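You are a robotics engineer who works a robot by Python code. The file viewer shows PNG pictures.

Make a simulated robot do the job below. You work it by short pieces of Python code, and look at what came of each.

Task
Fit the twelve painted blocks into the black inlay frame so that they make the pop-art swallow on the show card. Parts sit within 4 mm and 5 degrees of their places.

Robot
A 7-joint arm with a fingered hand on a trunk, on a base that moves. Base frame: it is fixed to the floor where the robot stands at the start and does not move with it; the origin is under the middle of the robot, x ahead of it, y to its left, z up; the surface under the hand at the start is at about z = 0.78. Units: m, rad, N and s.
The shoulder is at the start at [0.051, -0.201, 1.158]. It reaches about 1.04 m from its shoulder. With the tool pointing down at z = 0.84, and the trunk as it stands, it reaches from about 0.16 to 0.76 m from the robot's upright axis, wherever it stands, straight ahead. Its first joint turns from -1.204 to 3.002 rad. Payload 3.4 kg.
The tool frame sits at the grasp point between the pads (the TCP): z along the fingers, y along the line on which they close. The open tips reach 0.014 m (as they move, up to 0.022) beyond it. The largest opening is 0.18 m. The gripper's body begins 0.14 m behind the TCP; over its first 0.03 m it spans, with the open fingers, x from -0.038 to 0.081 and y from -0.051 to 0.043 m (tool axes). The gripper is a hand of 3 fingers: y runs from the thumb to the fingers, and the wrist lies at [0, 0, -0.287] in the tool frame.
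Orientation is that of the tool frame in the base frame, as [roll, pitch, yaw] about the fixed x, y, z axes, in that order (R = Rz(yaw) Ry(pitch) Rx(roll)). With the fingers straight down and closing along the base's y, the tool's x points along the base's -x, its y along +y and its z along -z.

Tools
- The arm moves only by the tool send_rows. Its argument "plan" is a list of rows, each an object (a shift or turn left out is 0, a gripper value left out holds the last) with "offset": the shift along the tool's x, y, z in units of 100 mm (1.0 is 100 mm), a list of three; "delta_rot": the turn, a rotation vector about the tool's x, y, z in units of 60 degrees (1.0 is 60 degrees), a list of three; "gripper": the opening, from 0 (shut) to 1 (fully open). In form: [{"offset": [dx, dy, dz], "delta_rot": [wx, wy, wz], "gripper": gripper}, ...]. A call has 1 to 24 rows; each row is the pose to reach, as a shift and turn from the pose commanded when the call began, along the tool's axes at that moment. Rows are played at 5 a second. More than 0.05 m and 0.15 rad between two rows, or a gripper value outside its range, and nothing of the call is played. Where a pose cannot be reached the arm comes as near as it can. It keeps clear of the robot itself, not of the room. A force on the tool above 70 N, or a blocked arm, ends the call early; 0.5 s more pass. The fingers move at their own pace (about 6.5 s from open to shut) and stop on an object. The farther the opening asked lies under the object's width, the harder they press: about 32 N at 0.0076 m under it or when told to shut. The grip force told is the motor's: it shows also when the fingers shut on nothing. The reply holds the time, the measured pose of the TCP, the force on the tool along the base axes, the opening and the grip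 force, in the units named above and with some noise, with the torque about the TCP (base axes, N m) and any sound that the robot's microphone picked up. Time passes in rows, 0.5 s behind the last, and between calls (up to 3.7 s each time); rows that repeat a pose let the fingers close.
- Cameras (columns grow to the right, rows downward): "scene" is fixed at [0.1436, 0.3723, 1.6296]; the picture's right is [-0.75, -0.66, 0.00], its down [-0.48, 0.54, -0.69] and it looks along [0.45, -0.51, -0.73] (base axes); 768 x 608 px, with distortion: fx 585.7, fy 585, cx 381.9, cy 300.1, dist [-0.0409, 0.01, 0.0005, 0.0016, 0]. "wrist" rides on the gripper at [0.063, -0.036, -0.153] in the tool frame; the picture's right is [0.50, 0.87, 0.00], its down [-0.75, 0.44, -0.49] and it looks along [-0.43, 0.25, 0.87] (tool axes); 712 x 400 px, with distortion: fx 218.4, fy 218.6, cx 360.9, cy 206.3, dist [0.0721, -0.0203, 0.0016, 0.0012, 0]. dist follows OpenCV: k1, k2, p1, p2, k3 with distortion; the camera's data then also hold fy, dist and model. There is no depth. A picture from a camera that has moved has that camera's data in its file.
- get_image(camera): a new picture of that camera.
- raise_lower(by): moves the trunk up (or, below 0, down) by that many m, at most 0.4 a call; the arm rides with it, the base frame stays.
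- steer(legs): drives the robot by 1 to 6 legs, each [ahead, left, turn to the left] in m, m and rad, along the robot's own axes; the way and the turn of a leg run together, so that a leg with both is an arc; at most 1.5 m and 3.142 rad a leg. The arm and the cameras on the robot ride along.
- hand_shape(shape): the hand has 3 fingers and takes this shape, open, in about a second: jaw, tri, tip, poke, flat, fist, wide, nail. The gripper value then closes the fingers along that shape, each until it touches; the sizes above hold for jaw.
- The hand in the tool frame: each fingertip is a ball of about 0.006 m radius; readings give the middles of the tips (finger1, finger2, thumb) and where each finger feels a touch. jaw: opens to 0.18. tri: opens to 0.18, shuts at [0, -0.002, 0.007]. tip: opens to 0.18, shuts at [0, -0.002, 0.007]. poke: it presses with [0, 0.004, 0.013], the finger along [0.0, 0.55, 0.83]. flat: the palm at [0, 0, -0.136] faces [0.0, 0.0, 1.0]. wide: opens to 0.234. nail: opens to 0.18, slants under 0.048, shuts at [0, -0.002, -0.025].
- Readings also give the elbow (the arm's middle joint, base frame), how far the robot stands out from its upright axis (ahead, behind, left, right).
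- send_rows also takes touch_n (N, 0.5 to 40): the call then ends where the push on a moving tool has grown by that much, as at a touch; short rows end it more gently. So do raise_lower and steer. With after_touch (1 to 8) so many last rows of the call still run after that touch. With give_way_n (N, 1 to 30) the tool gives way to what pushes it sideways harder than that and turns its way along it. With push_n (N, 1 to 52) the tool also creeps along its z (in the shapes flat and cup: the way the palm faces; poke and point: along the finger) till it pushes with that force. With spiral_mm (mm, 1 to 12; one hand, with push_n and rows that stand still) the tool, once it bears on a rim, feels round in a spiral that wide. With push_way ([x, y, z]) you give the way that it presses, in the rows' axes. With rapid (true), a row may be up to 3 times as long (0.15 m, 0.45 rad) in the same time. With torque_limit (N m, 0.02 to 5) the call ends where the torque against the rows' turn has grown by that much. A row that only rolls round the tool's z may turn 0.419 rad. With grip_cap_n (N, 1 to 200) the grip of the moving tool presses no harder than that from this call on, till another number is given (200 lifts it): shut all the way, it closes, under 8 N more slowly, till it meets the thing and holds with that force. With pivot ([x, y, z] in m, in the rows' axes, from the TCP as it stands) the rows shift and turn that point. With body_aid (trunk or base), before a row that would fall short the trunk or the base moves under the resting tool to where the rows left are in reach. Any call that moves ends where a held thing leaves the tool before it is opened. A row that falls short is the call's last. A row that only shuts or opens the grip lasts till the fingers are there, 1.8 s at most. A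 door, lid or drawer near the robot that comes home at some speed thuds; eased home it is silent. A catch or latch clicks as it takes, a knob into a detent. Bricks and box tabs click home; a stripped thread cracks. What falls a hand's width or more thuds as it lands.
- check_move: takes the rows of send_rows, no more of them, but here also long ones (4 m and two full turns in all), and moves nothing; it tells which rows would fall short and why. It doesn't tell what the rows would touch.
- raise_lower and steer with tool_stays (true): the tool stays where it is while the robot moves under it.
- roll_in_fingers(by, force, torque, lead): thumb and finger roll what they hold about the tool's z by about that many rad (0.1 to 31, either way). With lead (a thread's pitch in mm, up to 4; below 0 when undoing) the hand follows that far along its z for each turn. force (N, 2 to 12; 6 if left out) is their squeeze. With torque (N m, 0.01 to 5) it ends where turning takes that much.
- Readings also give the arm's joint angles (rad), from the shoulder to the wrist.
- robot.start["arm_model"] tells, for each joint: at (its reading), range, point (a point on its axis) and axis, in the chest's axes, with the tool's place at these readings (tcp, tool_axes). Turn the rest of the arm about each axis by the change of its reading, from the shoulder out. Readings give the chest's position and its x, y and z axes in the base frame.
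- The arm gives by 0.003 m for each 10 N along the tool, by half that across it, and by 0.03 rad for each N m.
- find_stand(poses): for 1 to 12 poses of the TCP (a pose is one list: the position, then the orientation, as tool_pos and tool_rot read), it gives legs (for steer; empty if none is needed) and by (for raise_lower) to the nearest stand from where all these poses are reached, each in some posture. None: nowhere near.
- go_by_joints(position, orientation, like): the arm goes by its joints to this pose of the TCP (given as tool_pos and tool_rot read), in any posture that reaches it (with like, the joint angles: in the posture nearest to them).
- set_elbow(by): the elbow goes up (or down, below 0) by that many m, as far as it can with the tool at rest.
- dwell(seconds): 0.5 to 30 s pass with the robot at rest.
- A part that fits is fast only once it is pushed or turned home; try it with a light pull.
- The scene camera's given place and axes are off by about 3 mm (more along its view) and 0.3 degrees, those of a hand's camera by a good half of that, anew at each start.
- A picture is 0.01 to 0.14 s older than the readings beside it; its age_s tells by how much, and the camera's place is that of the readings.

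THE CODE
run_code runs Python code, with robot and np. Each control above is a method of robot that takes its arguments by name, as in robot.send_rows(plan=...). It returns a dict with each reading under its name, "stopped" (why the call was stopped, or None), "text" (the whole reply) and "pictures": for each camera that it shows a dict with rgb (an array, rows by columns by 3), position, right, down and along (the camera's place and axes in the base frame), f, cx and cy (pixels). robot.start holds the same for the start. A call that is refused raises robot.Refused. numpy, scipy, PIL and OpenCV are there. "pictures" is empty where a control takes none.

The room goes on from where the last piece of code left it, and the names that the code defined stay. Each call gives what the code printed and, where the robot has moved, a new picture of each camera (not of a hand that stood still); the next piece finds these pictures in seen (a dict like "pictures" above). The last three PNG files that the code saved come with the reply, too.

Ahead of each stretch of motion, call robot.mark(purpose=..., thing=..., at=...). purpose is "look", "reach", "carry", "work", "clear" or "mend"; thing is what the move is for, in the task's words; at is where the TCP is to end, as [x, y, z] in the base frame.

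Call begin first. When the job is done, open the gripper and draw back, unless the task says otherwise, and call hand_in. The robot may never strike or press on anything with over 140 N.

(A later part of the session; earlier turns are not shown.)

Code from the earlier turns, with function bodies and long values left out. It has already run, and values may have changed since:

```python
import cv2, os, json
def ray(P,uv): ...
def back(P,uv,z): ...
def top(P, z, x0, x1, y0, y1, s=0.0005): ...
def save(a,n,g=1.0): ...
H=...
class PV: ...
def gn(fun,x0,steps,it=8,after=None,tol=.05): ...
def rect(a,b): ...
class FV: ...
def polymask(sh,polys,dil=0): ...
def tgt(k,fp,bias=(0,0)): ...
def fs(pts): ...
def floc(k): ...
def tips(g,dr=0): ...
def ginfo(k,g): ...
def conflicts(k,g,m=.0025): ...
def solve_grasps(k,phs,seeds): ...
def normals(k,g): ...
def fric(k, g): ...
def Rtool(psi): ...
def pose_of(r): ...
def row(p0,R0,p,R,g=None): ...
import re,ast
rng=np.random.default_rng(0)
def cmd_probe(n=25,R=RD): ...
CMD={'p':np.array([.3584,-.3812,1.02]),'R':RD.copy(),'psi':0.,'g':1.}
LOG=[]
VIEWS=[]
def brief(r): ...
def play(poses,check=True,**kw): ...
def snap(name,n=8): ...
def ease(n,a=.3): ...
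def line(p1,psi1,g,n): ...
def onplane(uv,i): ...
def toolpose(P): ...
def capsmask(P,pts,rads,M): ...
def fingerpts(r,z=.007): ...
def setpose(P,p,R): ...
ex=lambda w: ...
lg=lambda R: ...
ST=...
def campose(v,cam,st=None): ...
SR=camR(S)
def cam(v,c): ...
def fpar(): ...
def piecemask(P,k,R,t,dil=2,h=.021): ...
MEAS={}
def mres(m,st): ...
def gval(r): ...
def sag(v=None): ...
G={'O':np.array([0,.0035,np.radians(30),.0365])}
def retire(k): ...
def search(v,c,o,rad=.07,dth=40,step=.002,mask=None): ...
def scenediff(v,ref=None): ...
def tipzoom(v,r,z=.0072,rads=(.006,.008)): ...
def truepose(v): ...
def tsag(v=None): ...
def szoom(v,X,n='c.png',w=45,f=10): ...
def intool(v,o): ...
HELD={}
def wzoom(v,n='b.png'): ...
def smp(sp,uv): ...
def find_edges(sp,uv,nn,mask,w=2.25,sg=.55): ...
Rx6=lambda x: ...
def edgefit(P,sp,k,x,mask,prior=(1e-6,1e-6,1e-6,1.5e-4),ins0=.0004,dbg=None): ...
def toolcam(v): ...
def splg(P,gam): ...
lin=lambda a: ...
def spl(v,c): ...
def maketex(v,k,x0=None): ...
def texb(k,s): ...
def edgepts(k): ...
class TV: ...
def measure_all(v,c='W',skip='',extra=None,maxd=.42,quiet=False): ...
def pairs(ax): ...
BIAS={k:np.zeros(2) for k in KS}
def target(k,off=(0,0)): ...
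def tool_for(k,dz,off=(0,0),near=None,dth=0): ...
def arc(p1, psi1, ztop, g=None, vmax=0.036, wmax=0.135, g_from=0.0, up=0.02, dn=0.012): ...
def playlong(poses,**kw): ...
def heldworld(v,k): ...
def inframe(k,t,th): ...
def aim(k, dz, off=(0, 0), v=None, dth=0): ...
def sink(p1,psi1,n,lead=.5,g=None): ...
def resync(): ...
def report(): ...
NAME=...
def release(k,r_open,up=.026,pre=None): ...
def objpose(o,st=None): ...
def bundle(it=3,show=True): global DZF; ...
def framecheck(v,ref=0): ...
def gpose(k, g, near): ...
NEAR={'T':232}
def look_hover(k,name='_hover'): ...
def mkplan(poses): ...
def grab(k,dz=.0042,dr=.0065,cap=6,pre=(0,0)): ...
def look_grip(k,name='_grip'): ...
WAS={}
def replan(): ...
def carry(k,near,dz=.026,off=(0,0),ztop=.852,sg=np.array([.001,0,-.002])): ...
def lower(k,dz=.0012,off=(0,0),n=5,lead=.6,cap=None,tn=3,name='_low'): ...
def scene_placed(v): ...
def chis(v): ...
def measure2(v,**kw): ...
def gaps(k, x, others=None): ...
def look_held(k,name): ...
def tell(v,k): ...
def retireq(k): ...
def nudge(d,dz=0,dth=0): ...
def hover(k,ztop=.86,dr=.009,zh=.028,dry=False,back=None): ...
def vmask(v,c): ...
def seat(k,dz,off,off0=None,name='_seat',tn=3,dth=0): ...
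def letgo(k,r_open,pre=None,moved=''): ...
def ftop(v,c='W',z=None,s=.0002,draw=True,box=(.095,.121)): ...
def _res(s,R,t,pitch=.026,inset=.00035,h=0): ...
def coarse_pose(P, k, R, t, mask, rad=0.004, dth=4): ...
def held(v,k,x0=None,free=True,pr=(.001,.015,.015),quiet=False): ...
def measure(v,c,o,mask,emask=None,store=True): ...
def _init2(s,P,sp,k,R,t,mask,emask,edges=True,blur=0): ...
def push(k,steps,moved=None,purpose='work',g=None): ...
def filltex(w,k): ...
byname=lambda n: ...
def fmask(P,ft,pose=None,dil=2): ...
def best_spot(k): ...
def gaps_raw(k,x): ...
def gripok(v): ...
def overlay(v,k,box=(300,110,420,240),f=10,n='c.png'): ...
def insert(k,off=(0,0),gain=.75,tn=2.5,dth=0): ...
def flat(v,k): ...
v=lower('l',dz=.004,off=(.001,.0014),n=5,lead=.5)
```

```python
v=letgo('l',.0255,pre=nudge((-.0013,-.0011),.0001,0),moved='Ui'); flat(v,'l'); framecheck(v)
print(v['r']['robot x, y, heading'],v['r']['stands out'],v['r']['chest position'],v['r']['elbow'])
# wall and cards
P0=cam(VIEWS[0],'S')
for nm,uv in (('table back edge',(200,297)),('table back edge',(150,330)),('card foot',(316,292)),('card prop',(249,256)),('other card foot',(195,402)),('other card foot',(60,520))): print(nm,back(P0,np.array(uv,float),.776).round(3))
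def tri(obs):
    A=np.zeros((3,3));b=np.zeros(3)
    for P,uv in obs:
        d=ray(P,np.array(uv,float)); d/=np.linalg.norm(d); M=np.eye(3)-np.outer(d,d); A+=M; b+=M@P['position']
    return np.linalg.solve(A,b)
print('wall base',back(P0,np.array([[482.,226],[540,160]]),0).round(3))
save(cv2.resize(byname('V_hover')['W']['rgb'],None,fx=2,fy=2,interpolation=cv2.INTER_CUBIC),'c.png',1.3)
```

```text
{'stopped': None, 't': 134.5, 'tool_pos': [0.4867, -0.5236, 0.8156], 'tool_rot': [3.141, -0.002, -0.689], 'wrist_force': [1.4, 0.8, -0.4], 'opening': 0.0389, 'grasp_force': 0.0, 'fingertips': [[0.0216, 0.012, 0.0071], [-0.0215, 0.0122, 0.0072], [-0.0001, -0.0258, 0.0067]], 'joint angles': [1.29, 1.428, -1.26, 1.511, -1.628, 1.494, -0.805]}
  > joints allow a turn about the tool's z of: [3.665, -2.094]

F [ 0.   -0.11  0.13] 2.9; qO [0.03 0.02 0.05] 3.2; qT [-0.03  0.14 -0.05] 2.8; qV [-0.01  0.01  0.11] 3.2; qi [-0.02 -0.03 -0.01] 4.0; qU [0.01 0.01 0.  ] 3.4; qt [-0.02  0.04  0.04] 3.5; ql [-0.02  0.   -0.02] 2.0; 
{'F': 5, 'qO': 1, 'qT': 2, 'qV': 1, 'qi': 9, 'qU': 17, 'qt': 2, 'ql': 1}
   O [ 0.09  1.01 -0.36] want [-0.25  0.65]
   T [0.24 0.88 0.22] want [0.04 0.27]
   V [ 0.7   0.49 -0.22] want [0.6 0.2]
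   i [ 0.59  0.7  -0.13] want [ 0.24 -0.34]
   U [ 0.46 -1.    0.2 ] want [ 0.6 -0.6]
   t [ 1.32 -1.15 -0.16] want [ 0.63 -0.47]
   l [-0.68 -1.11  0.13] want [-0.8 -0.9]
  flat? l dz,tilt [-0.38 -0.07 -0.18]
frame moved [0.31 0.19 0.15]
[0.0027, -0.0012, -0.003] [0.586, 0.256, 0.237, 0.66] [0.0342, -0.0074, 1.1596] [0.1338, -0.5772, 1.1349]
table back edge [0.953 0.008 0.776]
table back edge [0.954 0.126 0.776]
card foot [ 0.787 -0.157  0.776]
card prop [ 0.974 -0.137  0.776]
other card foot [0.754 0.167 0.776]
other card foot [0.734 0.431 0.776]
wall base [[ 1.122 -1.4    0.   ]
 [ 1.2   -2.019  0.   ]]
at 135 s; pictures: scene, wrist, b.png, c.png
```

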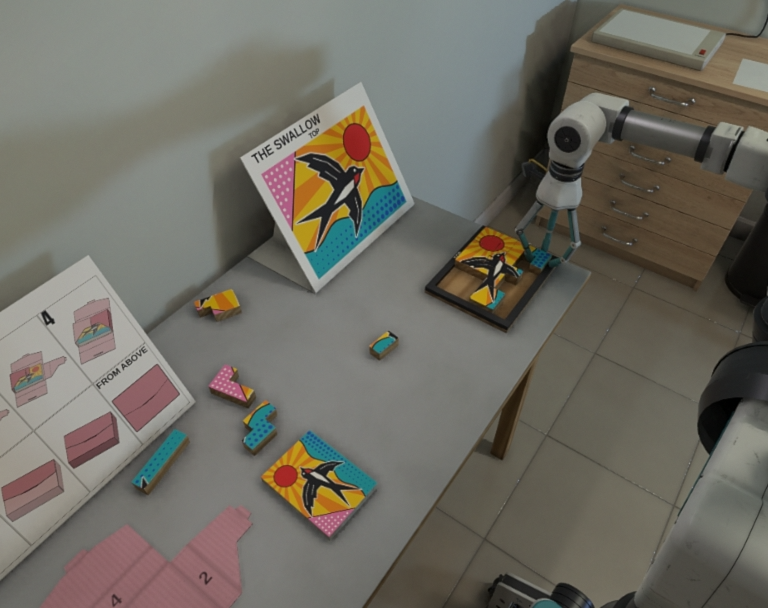

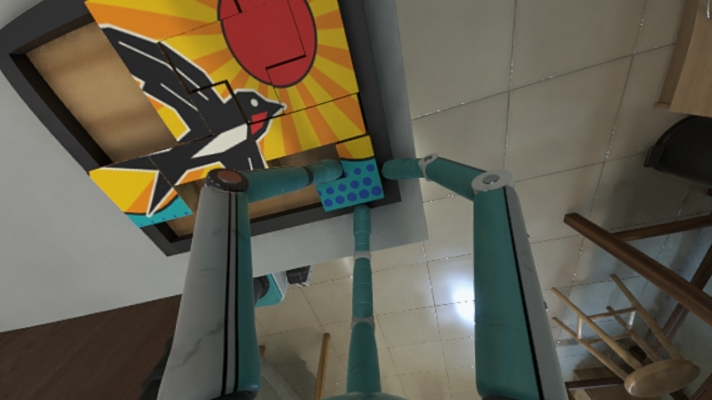

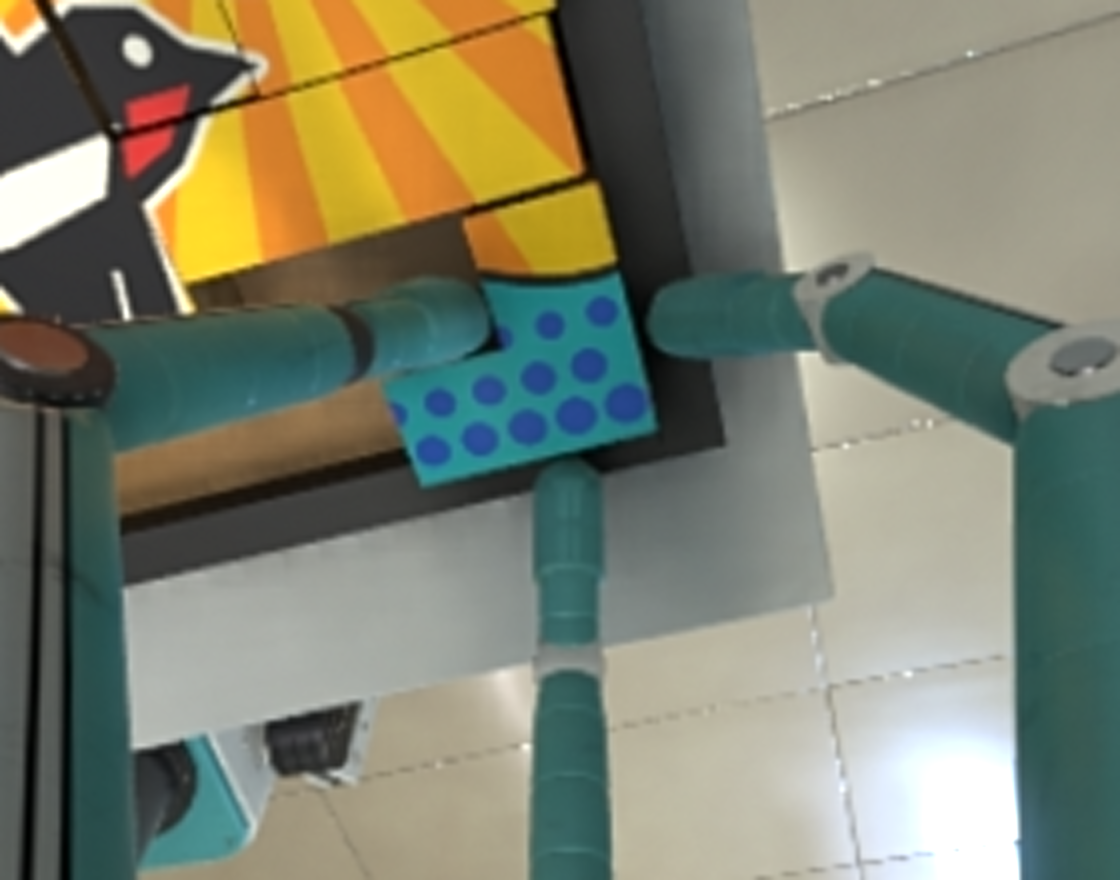

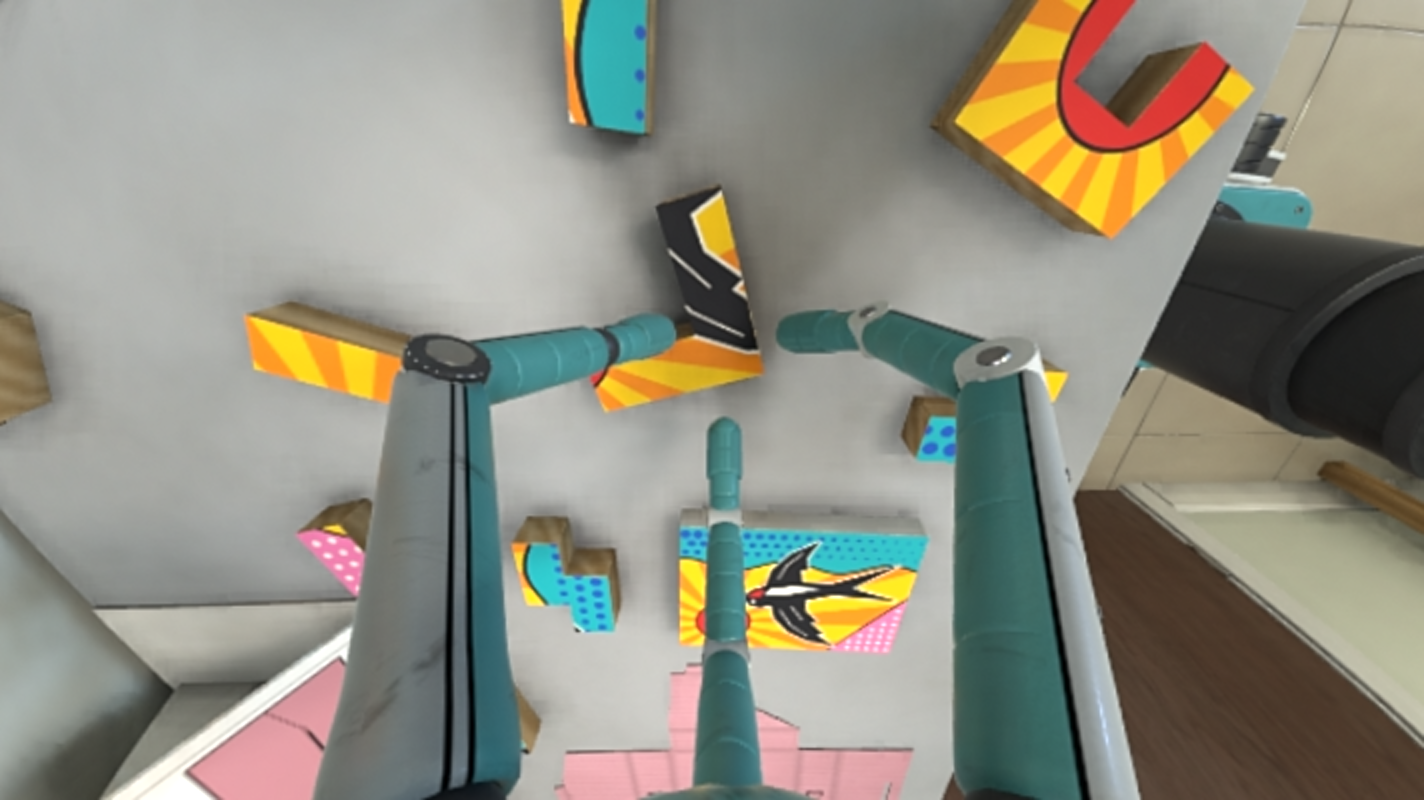

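```python
print('left leg',back(cam(byname('O_hover'),'W'),np.array([580.,253]),0).round(2),back(cam(byname('O_hover2'),'W'),np.array([602.,237]),0).round(2))
h1,h2,h3=H.T; n=SR@np.cross(h1,h2); n/=np.linalg.norm(n); print('card normal',n)
save(top(P0,0,.3,1.5,-2.3,-.3,.0016),'a.png',1.8)
w=byname('i_hover'); save(top(cam(w,'W'),.776,.6,1.05,-.3,.4,.0006),'b.png',1.3)
save(top(P0,.776,.6,1.1,-.6,.5,.0008),'c.png',1.8)
```

```text
left leg [-1.02 -0.02  0.  ] [-1.01 -0.02  0.  ]
card normal [ 0.86358129  0.10820629 -0.49246192]
at 135 s; pictures: a.png, b.png, c.png
```

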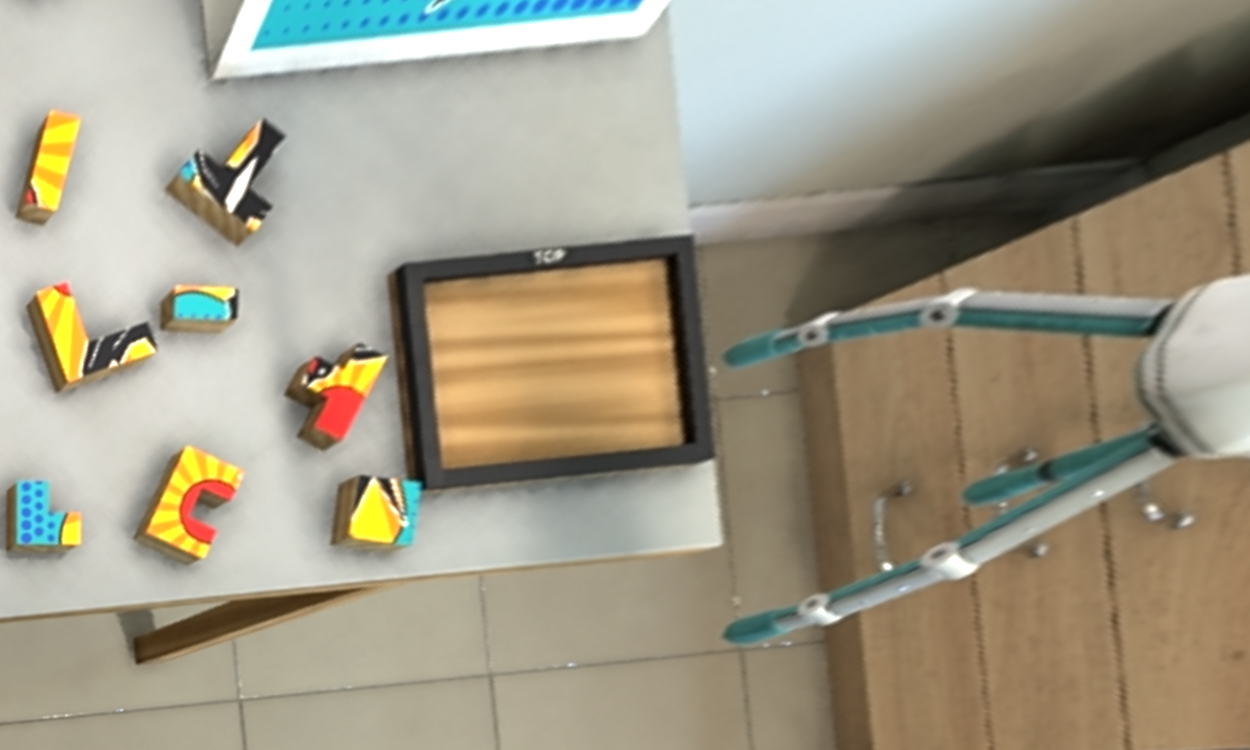

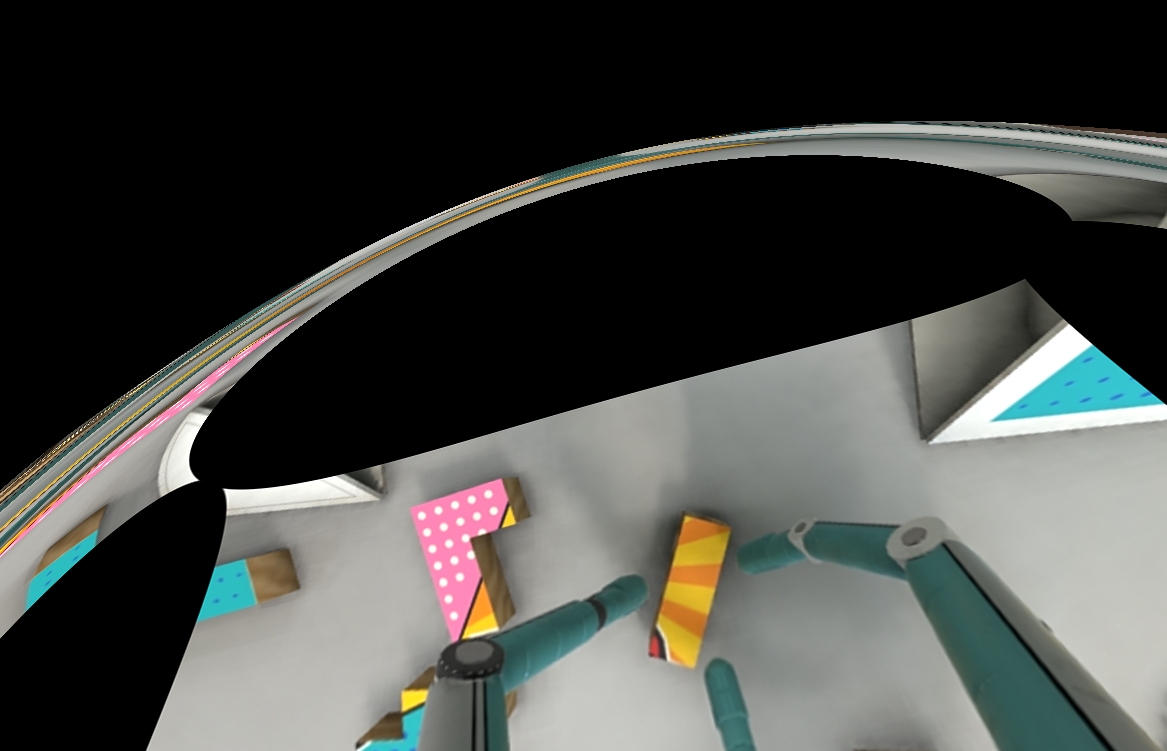

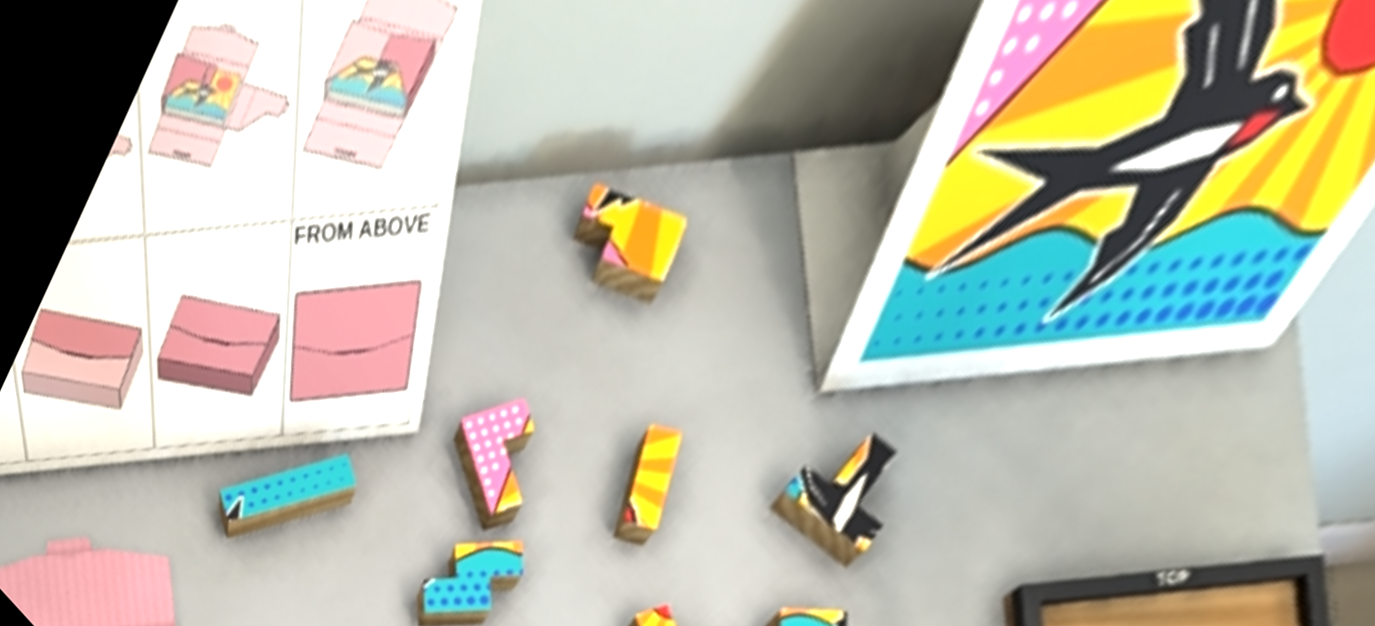

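```python
print('leg',back(cam(VIEWS[0],'W'),np.array([512.,192]),0).round(2))
p0=CMD['p'].copy(); psi=CMD['psi']
robot.mark(purpose='clear',thing=NAME['l'],at=[p0[0],p0[1]+.02,.865])
r=play([(p0+[0,dy,dz],psi+dps,None) for dy,dz,dps in ((0,.007,0),(0,.022,0),(.004,.038,.08),(.012,.046,.21),(.02,.049,.30))])
c,_=gpose('I',np.array([-.006,-.010,0,.0225]),286)
robot.mark(purpose='reach',thing=NAME['I'],at=[*c,.803])
r=robot.steer(legs=[[.15,.17,0.]]); LOG.append((dict(CMD),r)); brief(r); print(r['robot x, y, heading'],r['elbow'])
def probe_at(off,n=8):
    o=[]
    for i in range(n):
        d=rng.uniform(-.004,.004,3)
        t=robot.check_move(plan=[{'offset':((np.array(off)+CMD['R'].T@d)*10).tolist()}])['text']
        o.append(np.array(ast.literal_eval(t.split('(base frame): ')[1].split('\n')[0])).mean(0)-d)
    return np.mean(o,0)
dv=np.array([0,.4,0]); a=probe_at([0,0,0]); b=probe_at(CMD['R'].T@dv); print(a,b-a)
dpsi=-np.arctan2((b-a)[0],(b-a)[1]); CMD['psi']+=dpsi; CMD['R']=Rtool(CMD['psi']); resync(); print(dpsi)
v=snap('stand2'); measure2(v); print('sag',(np.r_[tsag()]*1e3).round(1),ST['vstand2']*1e3)
```

```text
leg [0.35 0.62 0.  ]
{'stopped': None, 't': 136.0, 'tool_pos': [0.4867, -0.5044, 0.8637], 'tool_rot': [-3.141, -0.001, -0.392], 'wrist_force': [0.8, 0.2, 0.8], 'opening': 0.0382, 'grasp_force': 0.0, 'fingertips': [[0.0223, 0.0125, 0.008], [-0.0215, 0.0122, 0.0072], [-0.0001, -0.0258, 0.0067]], 'joint angles': [1.41, 1.428, -1.274, 1.566, -1.614, 1.6, -1.049]}
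  > joints allow a turn about the tool's z of: [4.014, -1.92]
{'stopped': None, 't': 138.3, 'tool_pos': [0.6375, -0.3305, 0.8638], 'tool_rot': [-3.141, 0.001, -0.39], 'wrist_force': [-0.4, -0.1, -0.1], 'opening': 0.0382, 'grasp_force': 0.1, 'fingertips': [[0.0223, 0.0125, 0.008], [-0.0215, 0.0122, 0.0072], [-0.0001, -0.0258, 0.0067]], 'joint angles': [1.41, 1.428, -1.274, 1.564, -1.614, 1.602, -1.049]}
[0.1511, 0.1748, -0.004] [0.2834, -0.4082, 1.1478]
[ 0.63699758 -0.3303032   0.85662626] [ 0.00066712  0.39994698 -0.00006308]
resync [ 0.63656462 -0.33060572  0.86383017]
-0.0016680239714789657

F [-0.02  0.2  -0.05] 3.2; pD [-0.02 -0.03  0.01] 1.3; qT [-0.09  0.02 -0.08] 3.7; qV [0.11 0.09 0.1 ] 2.9; qt [ 0.05 -0.12  0.16] 4.3; 
{'F': 4, 'pD': 2, 'qT': 2, 'qV': 2, 'qt': 7}
sag [ 0.3  0.1 -0.7  1.1 -3.7 -0.5] [ 0.09937248 -0.87864866 -0.74999758  0.06593768 -2.05370551  0.80068383]
at 138 s; pictures: scene, wrist
```

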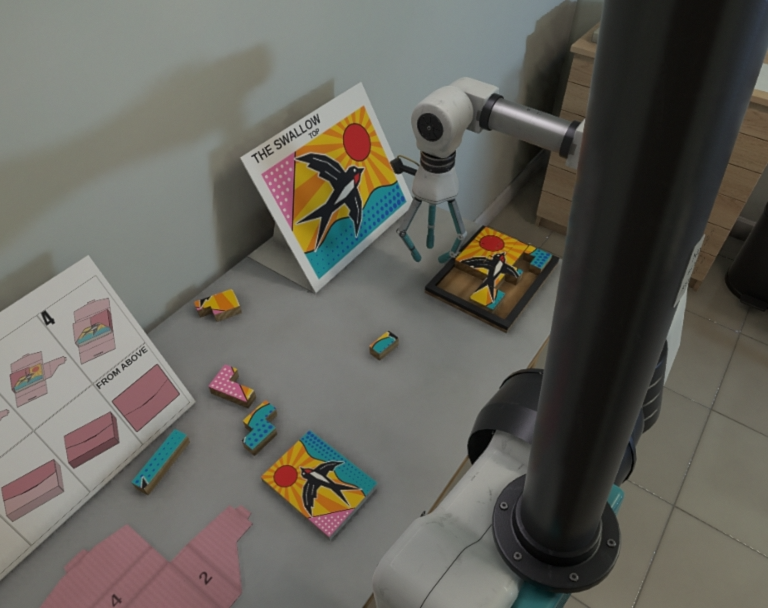

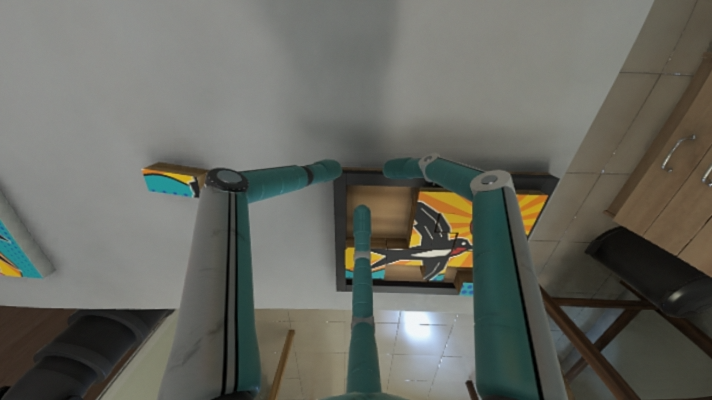

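```python
G['I']=np.array([-.0062,-.0102,0,.0228]); NEAR['I']=286; SAG0=np.array([.0005,.0012,-.0012])
v=hover('I',ztop=.864,dr=.010)
scene_placed(v)
```

```text
23 286.1 every row is in reach
{'stopped': None, 't': 143.4, 'tool_pos': [0.6993, 0.2834, 0.8283], 'tool_rot': [-3.141, -0.003, 1.849], 'wrist_force': [-0.2, -0.3, -0.4], 'opening': 0.0529, 'grasp_force': 0.1, 'fingertips': [[0.0281, 0.0168, 0.0082], [-0.029, 0.0162, 0.0067], [0.0002, -0.0335, 0.0069]], 'joint angles': [1.52, 0.15, -1.443, 1.316, -1.747, 1.63, -2.267]}
  > joints allow a turn about the tool's z of: [5.411, -0.698]
search 21.5 [0. 0. 0.]
pL [-0.85 -0.38  0.02] 1.4; pI [-0.55 -1.16 -0.44] 1.2; 
   edges [(53, 0.04), (28, 0.1), (126, 0.0), (24, 0.05)]
tex I [ 0.04 -0.01 -0.03  0.   -0.   -0.    0.32]

sag [ 1.   1.3 -0.1  5.1  5.  -4.5]
  scene O [ 3.73 -3.87  4.84]
  scene T [  3.62  -7.22 -15.96]
  scene V [ 0.71  0.39 -0.3 ]
  scene i [0.27 0.63 0.26]
  scene U [ 0.34 -1.26 -0.02]
  scene t [ 1.35 -1.66  0.47]
  scene l [-0.97 -1.53  0.38]
at 143 s; pictures: scene, wrist, a.png, b.png
```

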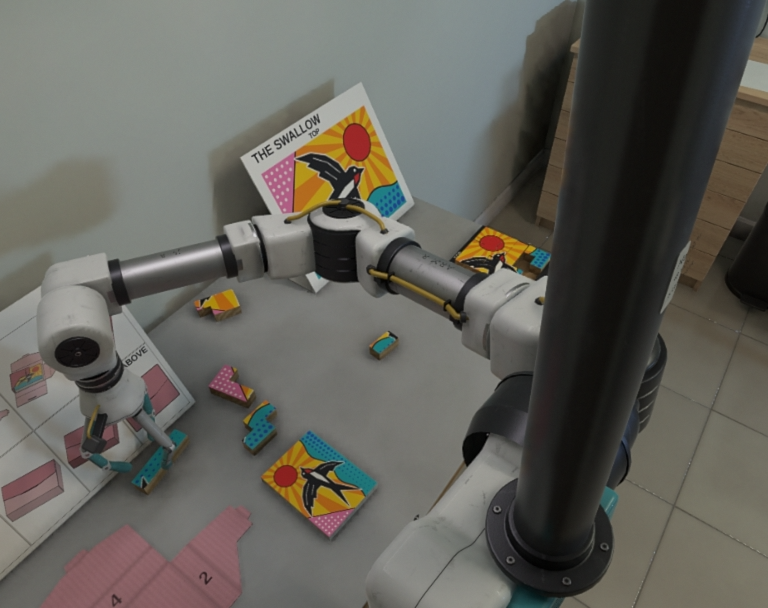

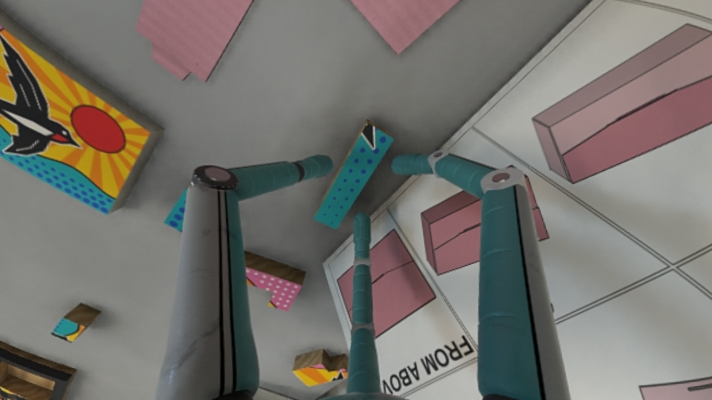

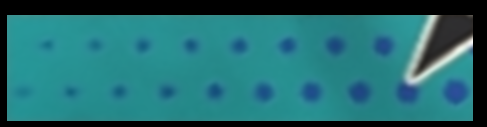

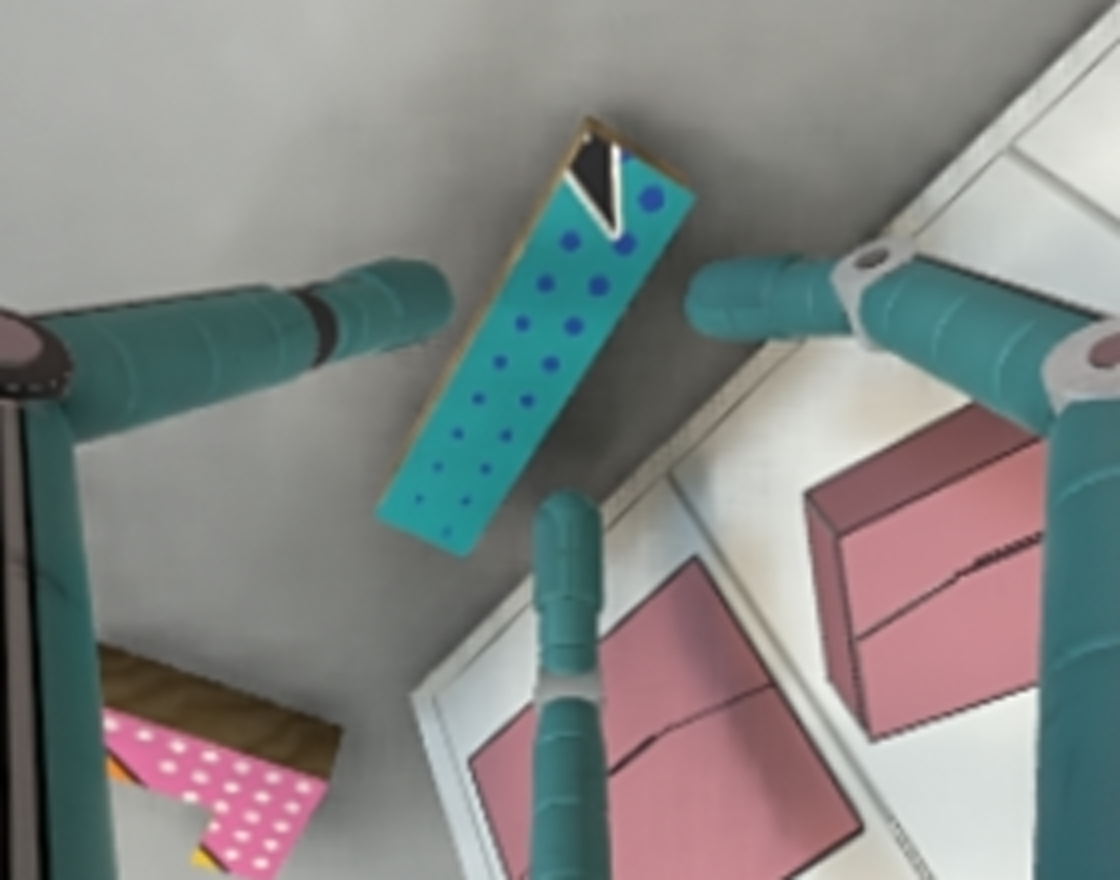

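```python
v=grab('I',dz=.0038,dr=.010,pre=(-.0015,0),cap=8)
BIAS['I']=np.array([-.0008,.0007])
if gripok(v) and np.abs(HELD['I'][:2]-WAS['I'][:2]).max()<.004:
    HELD['I'][3]+=.001
    v=carry('I',96,dz=.028,off=(-.0005,-.0005),sg=np.array([.0008,-.0007,-.001]),ztop=.855)
```

```text
{'stopped': None, 't': 145.2, 'tool_pos': [0.6989, 0.2832, 0.8027], 'tool_rot': [-3.141, -0.003, 1.849], 'wrist_force': [-0.8, 0.3, 0.4], 'opening': 0.0303, 'grasp_force': 7.6, 'fingertips': [[0.0182, 0.011, 0.007], [-0.015, 0.0102, 0.0071], [0.0003, -0.0248, 0.0078]], 'joint angles': [1.489, 0.15, -1.464, 1.307, -1.77, 1.597, -2.272]}
  > touch: [[0.0185, 0.0048, 0.007], [-0.0146, 0.0056, 0.0075], [-0.0008, -0.0202, 0.0083]]
  > joints allow a turn about the tool's z of: [5.411, -0.698]

sag [ 1.4  0.7 -0.6  4.1  4.  -2.2]
was  I [  9.66  -6.2  -90.15  -3.33   0.15  -0.29]
held I [  9.09  -7.61 -90.22  -2.99   0.29  -0.2 ] 1.8 edge pts 182 / 308 outline only: [0.02 0.02 0.01]
held I [  9.19  -7.53 -90.24  -3.33   0.15  -0.29] 1.8 edge pts 180 / 308 outline only: [0.03 0.01 0.01]
32 96.0 every row is in reach
{'stopped': None, 't': 149.1, 'tool_pos': [0.586, -0.0415, 0.8549], 'tool_rot': [3.139, 0.0, 0.264], 'wrist_force': [-0.3, -0.2, -0.8], 'opening': 0.0264, 'grasp_force': 7.7, 'fingertips': [[0.0073, 0.0098, 0.0054], [-0.0065, 0.0097, 0.0052], [-0.0004, -0.0228, 0.0081]], 'joint angles': [1.421, 1.056, -1.293, 2.056, -1.665, 1.679, -0.855]}
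  > touch: [[0.0065, 0.005, 0.0052], [-0.0064, 0.0041, 0.0051], [0.0001, -0.0197, 0.008]]
  > joints allow a turn about the tool's z of: [3.84, -2.094]
{'stopped': None, 't': 152.6, 'tool_pos': [0.4633, -0.3946, 0.8385], 'tool_rot': [3.14, 0.003, -1.463], 'wrist_force': [0.0, 0.0, -1.2], 'opening': 0.026, 'grasp_force': 8.0, 'fingertips': [[0.0063, 0.0095, 0.0042], [-0.0071, 0.0092, 0.0051], [-0.0004, -0.0228, 0.0081]], 'joint angles': [1.278, 1.909, -1.381, 1.85, -1.501, 1.356, -0.159]}
  > touch: [[0.0075, 0.0046, 0.0057], [-0.007, 0.0053, 0.0055], [0.0006, -0.0193, 0.007]]
  > joints allow a turn about the tool's z of: [3.142, -2.793]
held I [  9.43  -7.79 -90.3   -2.97   1.15  -0.21] 3.8 edge pts 158 / 308 outline only: [-0.06  0.1  -0.15]

F [ 0.1  -0.15  0.12] 2.0; pD [ 0.11 -0.11 -0.12] 1.6; qT [ 0.02  0.02 -0.04] 3.1; qV [0.06 0.02 0.12] 3.2; qi [-0.16  0.2   0.01] 4.0; qt [-0.03  0.    0.03] 4.4; ql [-0.04 -0.01 -0.  ] 3.2; 
{'F': 4, 'pD': 3, 'qT': 2, 'qV': 3, 'qi': 71, 'qt': 10, 'ql': 22}
sag [-0.4 -0.5 -0.7  1.3 -0.8  2.1] | foot (up,left,deg) [-2.65  0.88  0.06] top [-2.23  0.78] want [-0.8  0.7] 
foot above floor 27.65 27.2 28.1 tilt [0.16 1.11] gaps {'dn#': -1.75, 'lf#': 0.05, 'upO': 3.28}
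at 153 s; pictures: scene, wrist, b.png
```

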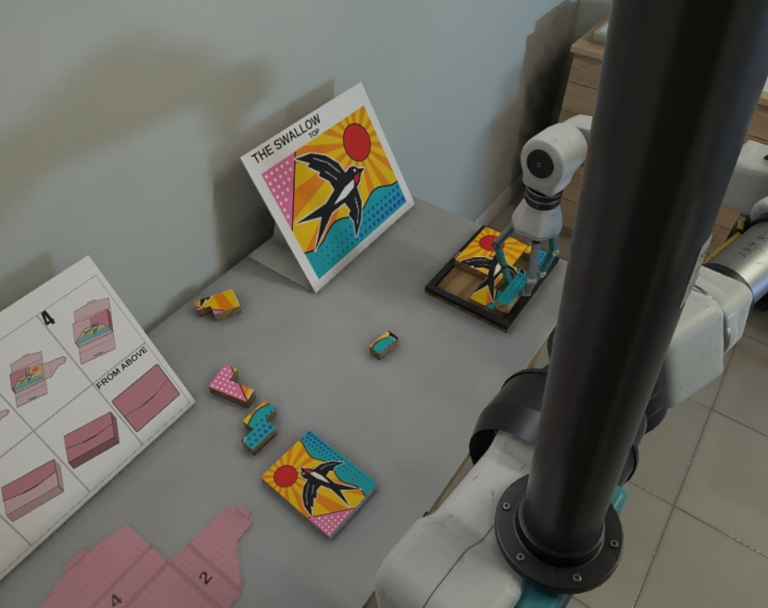

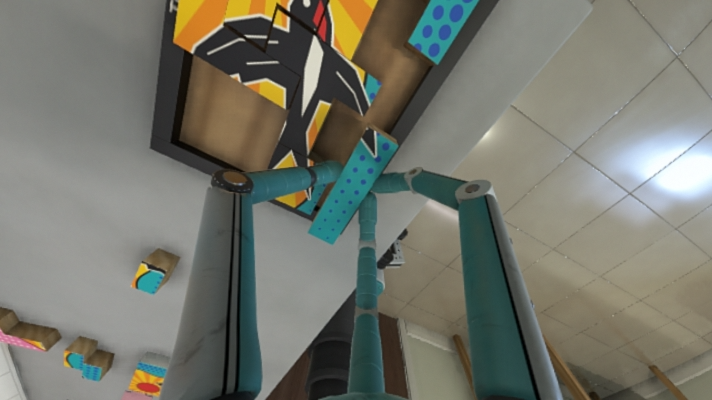

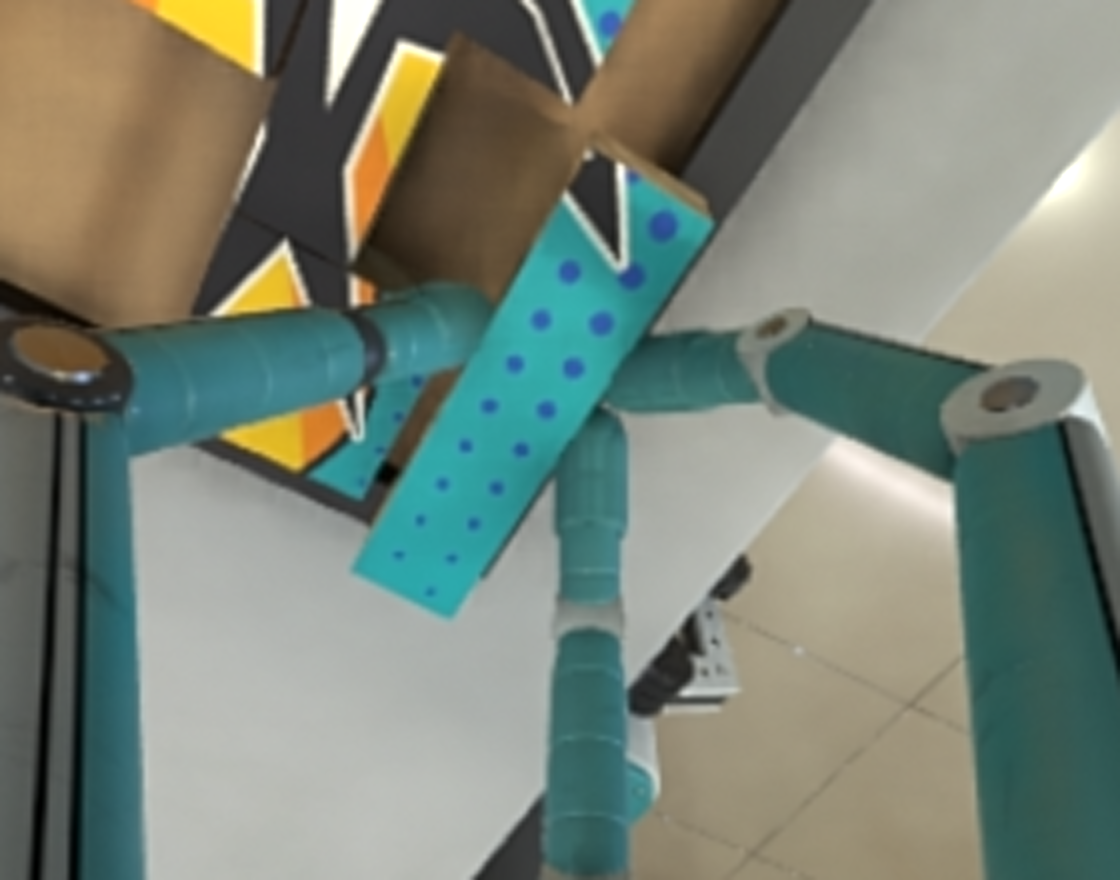

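```python
v=lower('I',dz=.0128,off=(.0001,-.0012),n=4,lead=.6)
```

```text
{'stopped': None, 't': 153.9, 'tool_pos': [0.4657, -0.3941, 0.8229], 'tool_rot': [-3.14, 0.003, -1.461], 'wrist_force': [-0.2, -0.6, -0.7], 'opening': 0.0264, 'grasp_force': 7.8, 'fingertips': [[0.0063, 0.0095, 0.0042], [-0.0081, 0.0088, 0.0043], [-0.0001, -0.0236, 0.0086]], 'joint angles': [1.264, 1.895, -1.405, 1.84, -1.51, 1.319, -0.159]}
  > touch: [[0.0069, 0.005, 0.0052], [-0.0084, 0.005, 0.0049], [-0.0001, -0.0198, 0.0067]]
  > joints allow a turn about the tool's z of: [3.142, -2.793]
held I [  9.37  -8.18 -90.35  -2.35   1.64   0.96] 3.8 edge pts 205 / 308 outline only: [-0.    0.04 -0.06]

F [ 0.01 -0.01  0.03] 2.2; pD [ 0.09 -0.06 -0.35] 1.7; qT [ 0.02  0.03 -0.08] 3.2; qV [0.11 0.06 0.15] 3.3; qi [-0.23  0.18 -0.34] 4.0; qt [0.01 0.   0.05] 4.4; ql [-0.06 -0.05 -0.08] 3.2; 
{'F': 2, 'pD': 5, 'qT': 3, 'qV': 4, 'qi': 100, 'qt': 11, 'ql': 17}
sag [-0.3 -0.3 -0.2  1.1  0.   3.4] | foot (up,left,deg) [-0.35 -0.76  0.01] top [ 0.27 -0.41] want [-0.8  0.7] 
foot above floor 13.92 12.7 15.1 tilt [-1.07  1.53] gaps {'dn#': 0.59, 'lf#': 1.71, 'upO': 0.99}
at 154 s; pictures: scene, wrist, b.png
```

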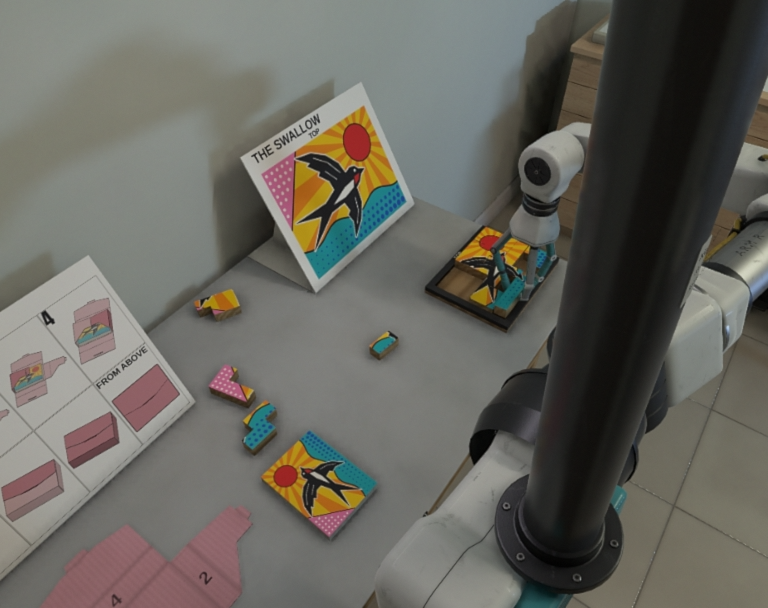

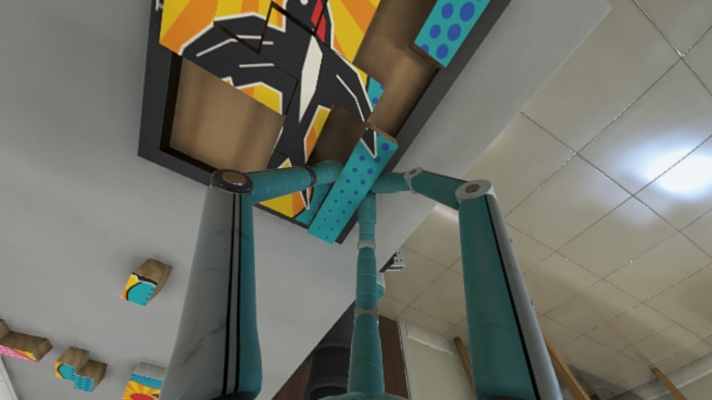

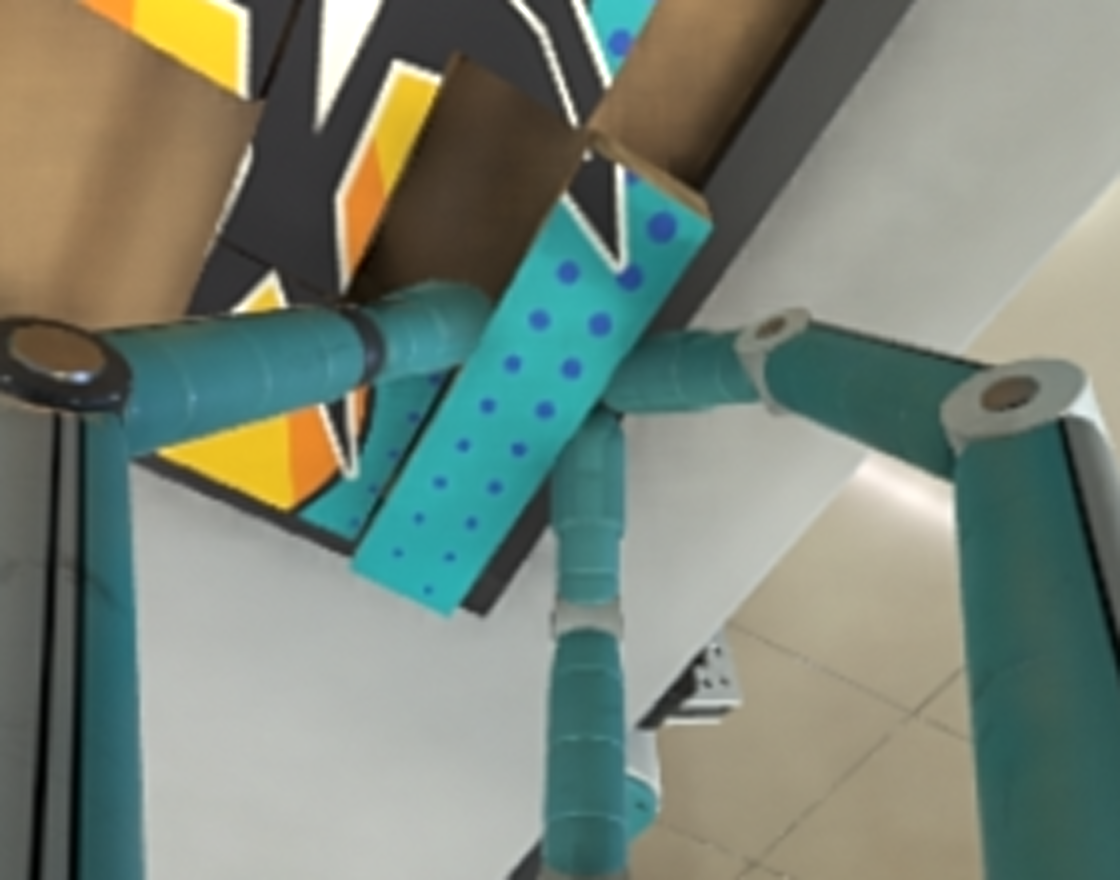

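```python
for key in [key for key in MEAS if key[0].startswith('I_') and key[2]=='qi']: del MEAS[key]
v=lower('I',dz=.0042,off=(.00055,-.0009),n=3,lead=1)
```

```text
{'stopped': None, 't': 154.9, 'tool_pos': [0.4648, -0.394, 0.8136], 'tool_rot': [-3.14, 0.001, -1.465], 'wrist_force': [-0.2, 0.4, -0.9], 'opening': 0.0264, 'grasp_force': 8.2, 'fingertips': [[0.0063, 0.0095, 0.0042], [-0.0081, 0.0088, 0.0043], [-0.0001, -0.0236, 0.0086]], 'joint angles': [1.253, 1.888, -1.422, 1.836, -1.515, 1.293, -0.155]}
  > touch: [[0.0064, 0.0051, 0.0047], [-0.0077, 0.005, 0.0049], [0.0009, -0.0204, 0.0076]]
  > joints allow a turn about the tool's z of: [3.142, -2.793]
held I [  9.43  -8.15 -90.34  -2.57   1.95   1.  ] 3.8 edge pts 174 / 308 outline only: [-0.02  0.07 -0.05]

F [0.04 0.03 0.03] 2.3; pD [ 0.05 -0.02  0.05] 1.6; qT [ 0.04 -0.01 -0.03] 3.3; qV [0.07 0.03 0.1 ] 3.3; qi [-0.22  0.2  -0.18] 4.0; qt [-0.04 -0.01 -0.07] 4.4; ql [-0.04 -0.02 -0.11] 3.2; 
{'F': 2, 'pD': 2, 'qT': 2, 'qV': 2, 'qi': 80, 'qt': 18, 'ql': 17}
sag [ 0.  -0.3 -0.7  0.7 -0.3  3.7] | foot (up,left,deg) [-0.1  -0.24  0.02] top [0.64 0.13] want [-0.8  0.7] 
foot above floor 3.53 2.2 4.8 tilt [-1.16  1.82] gaps {'dn#': 0.83, 'lf#': 1.19, 'upO': 0.74}
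at 155 s; pictures: scene, wrist, b.png
```

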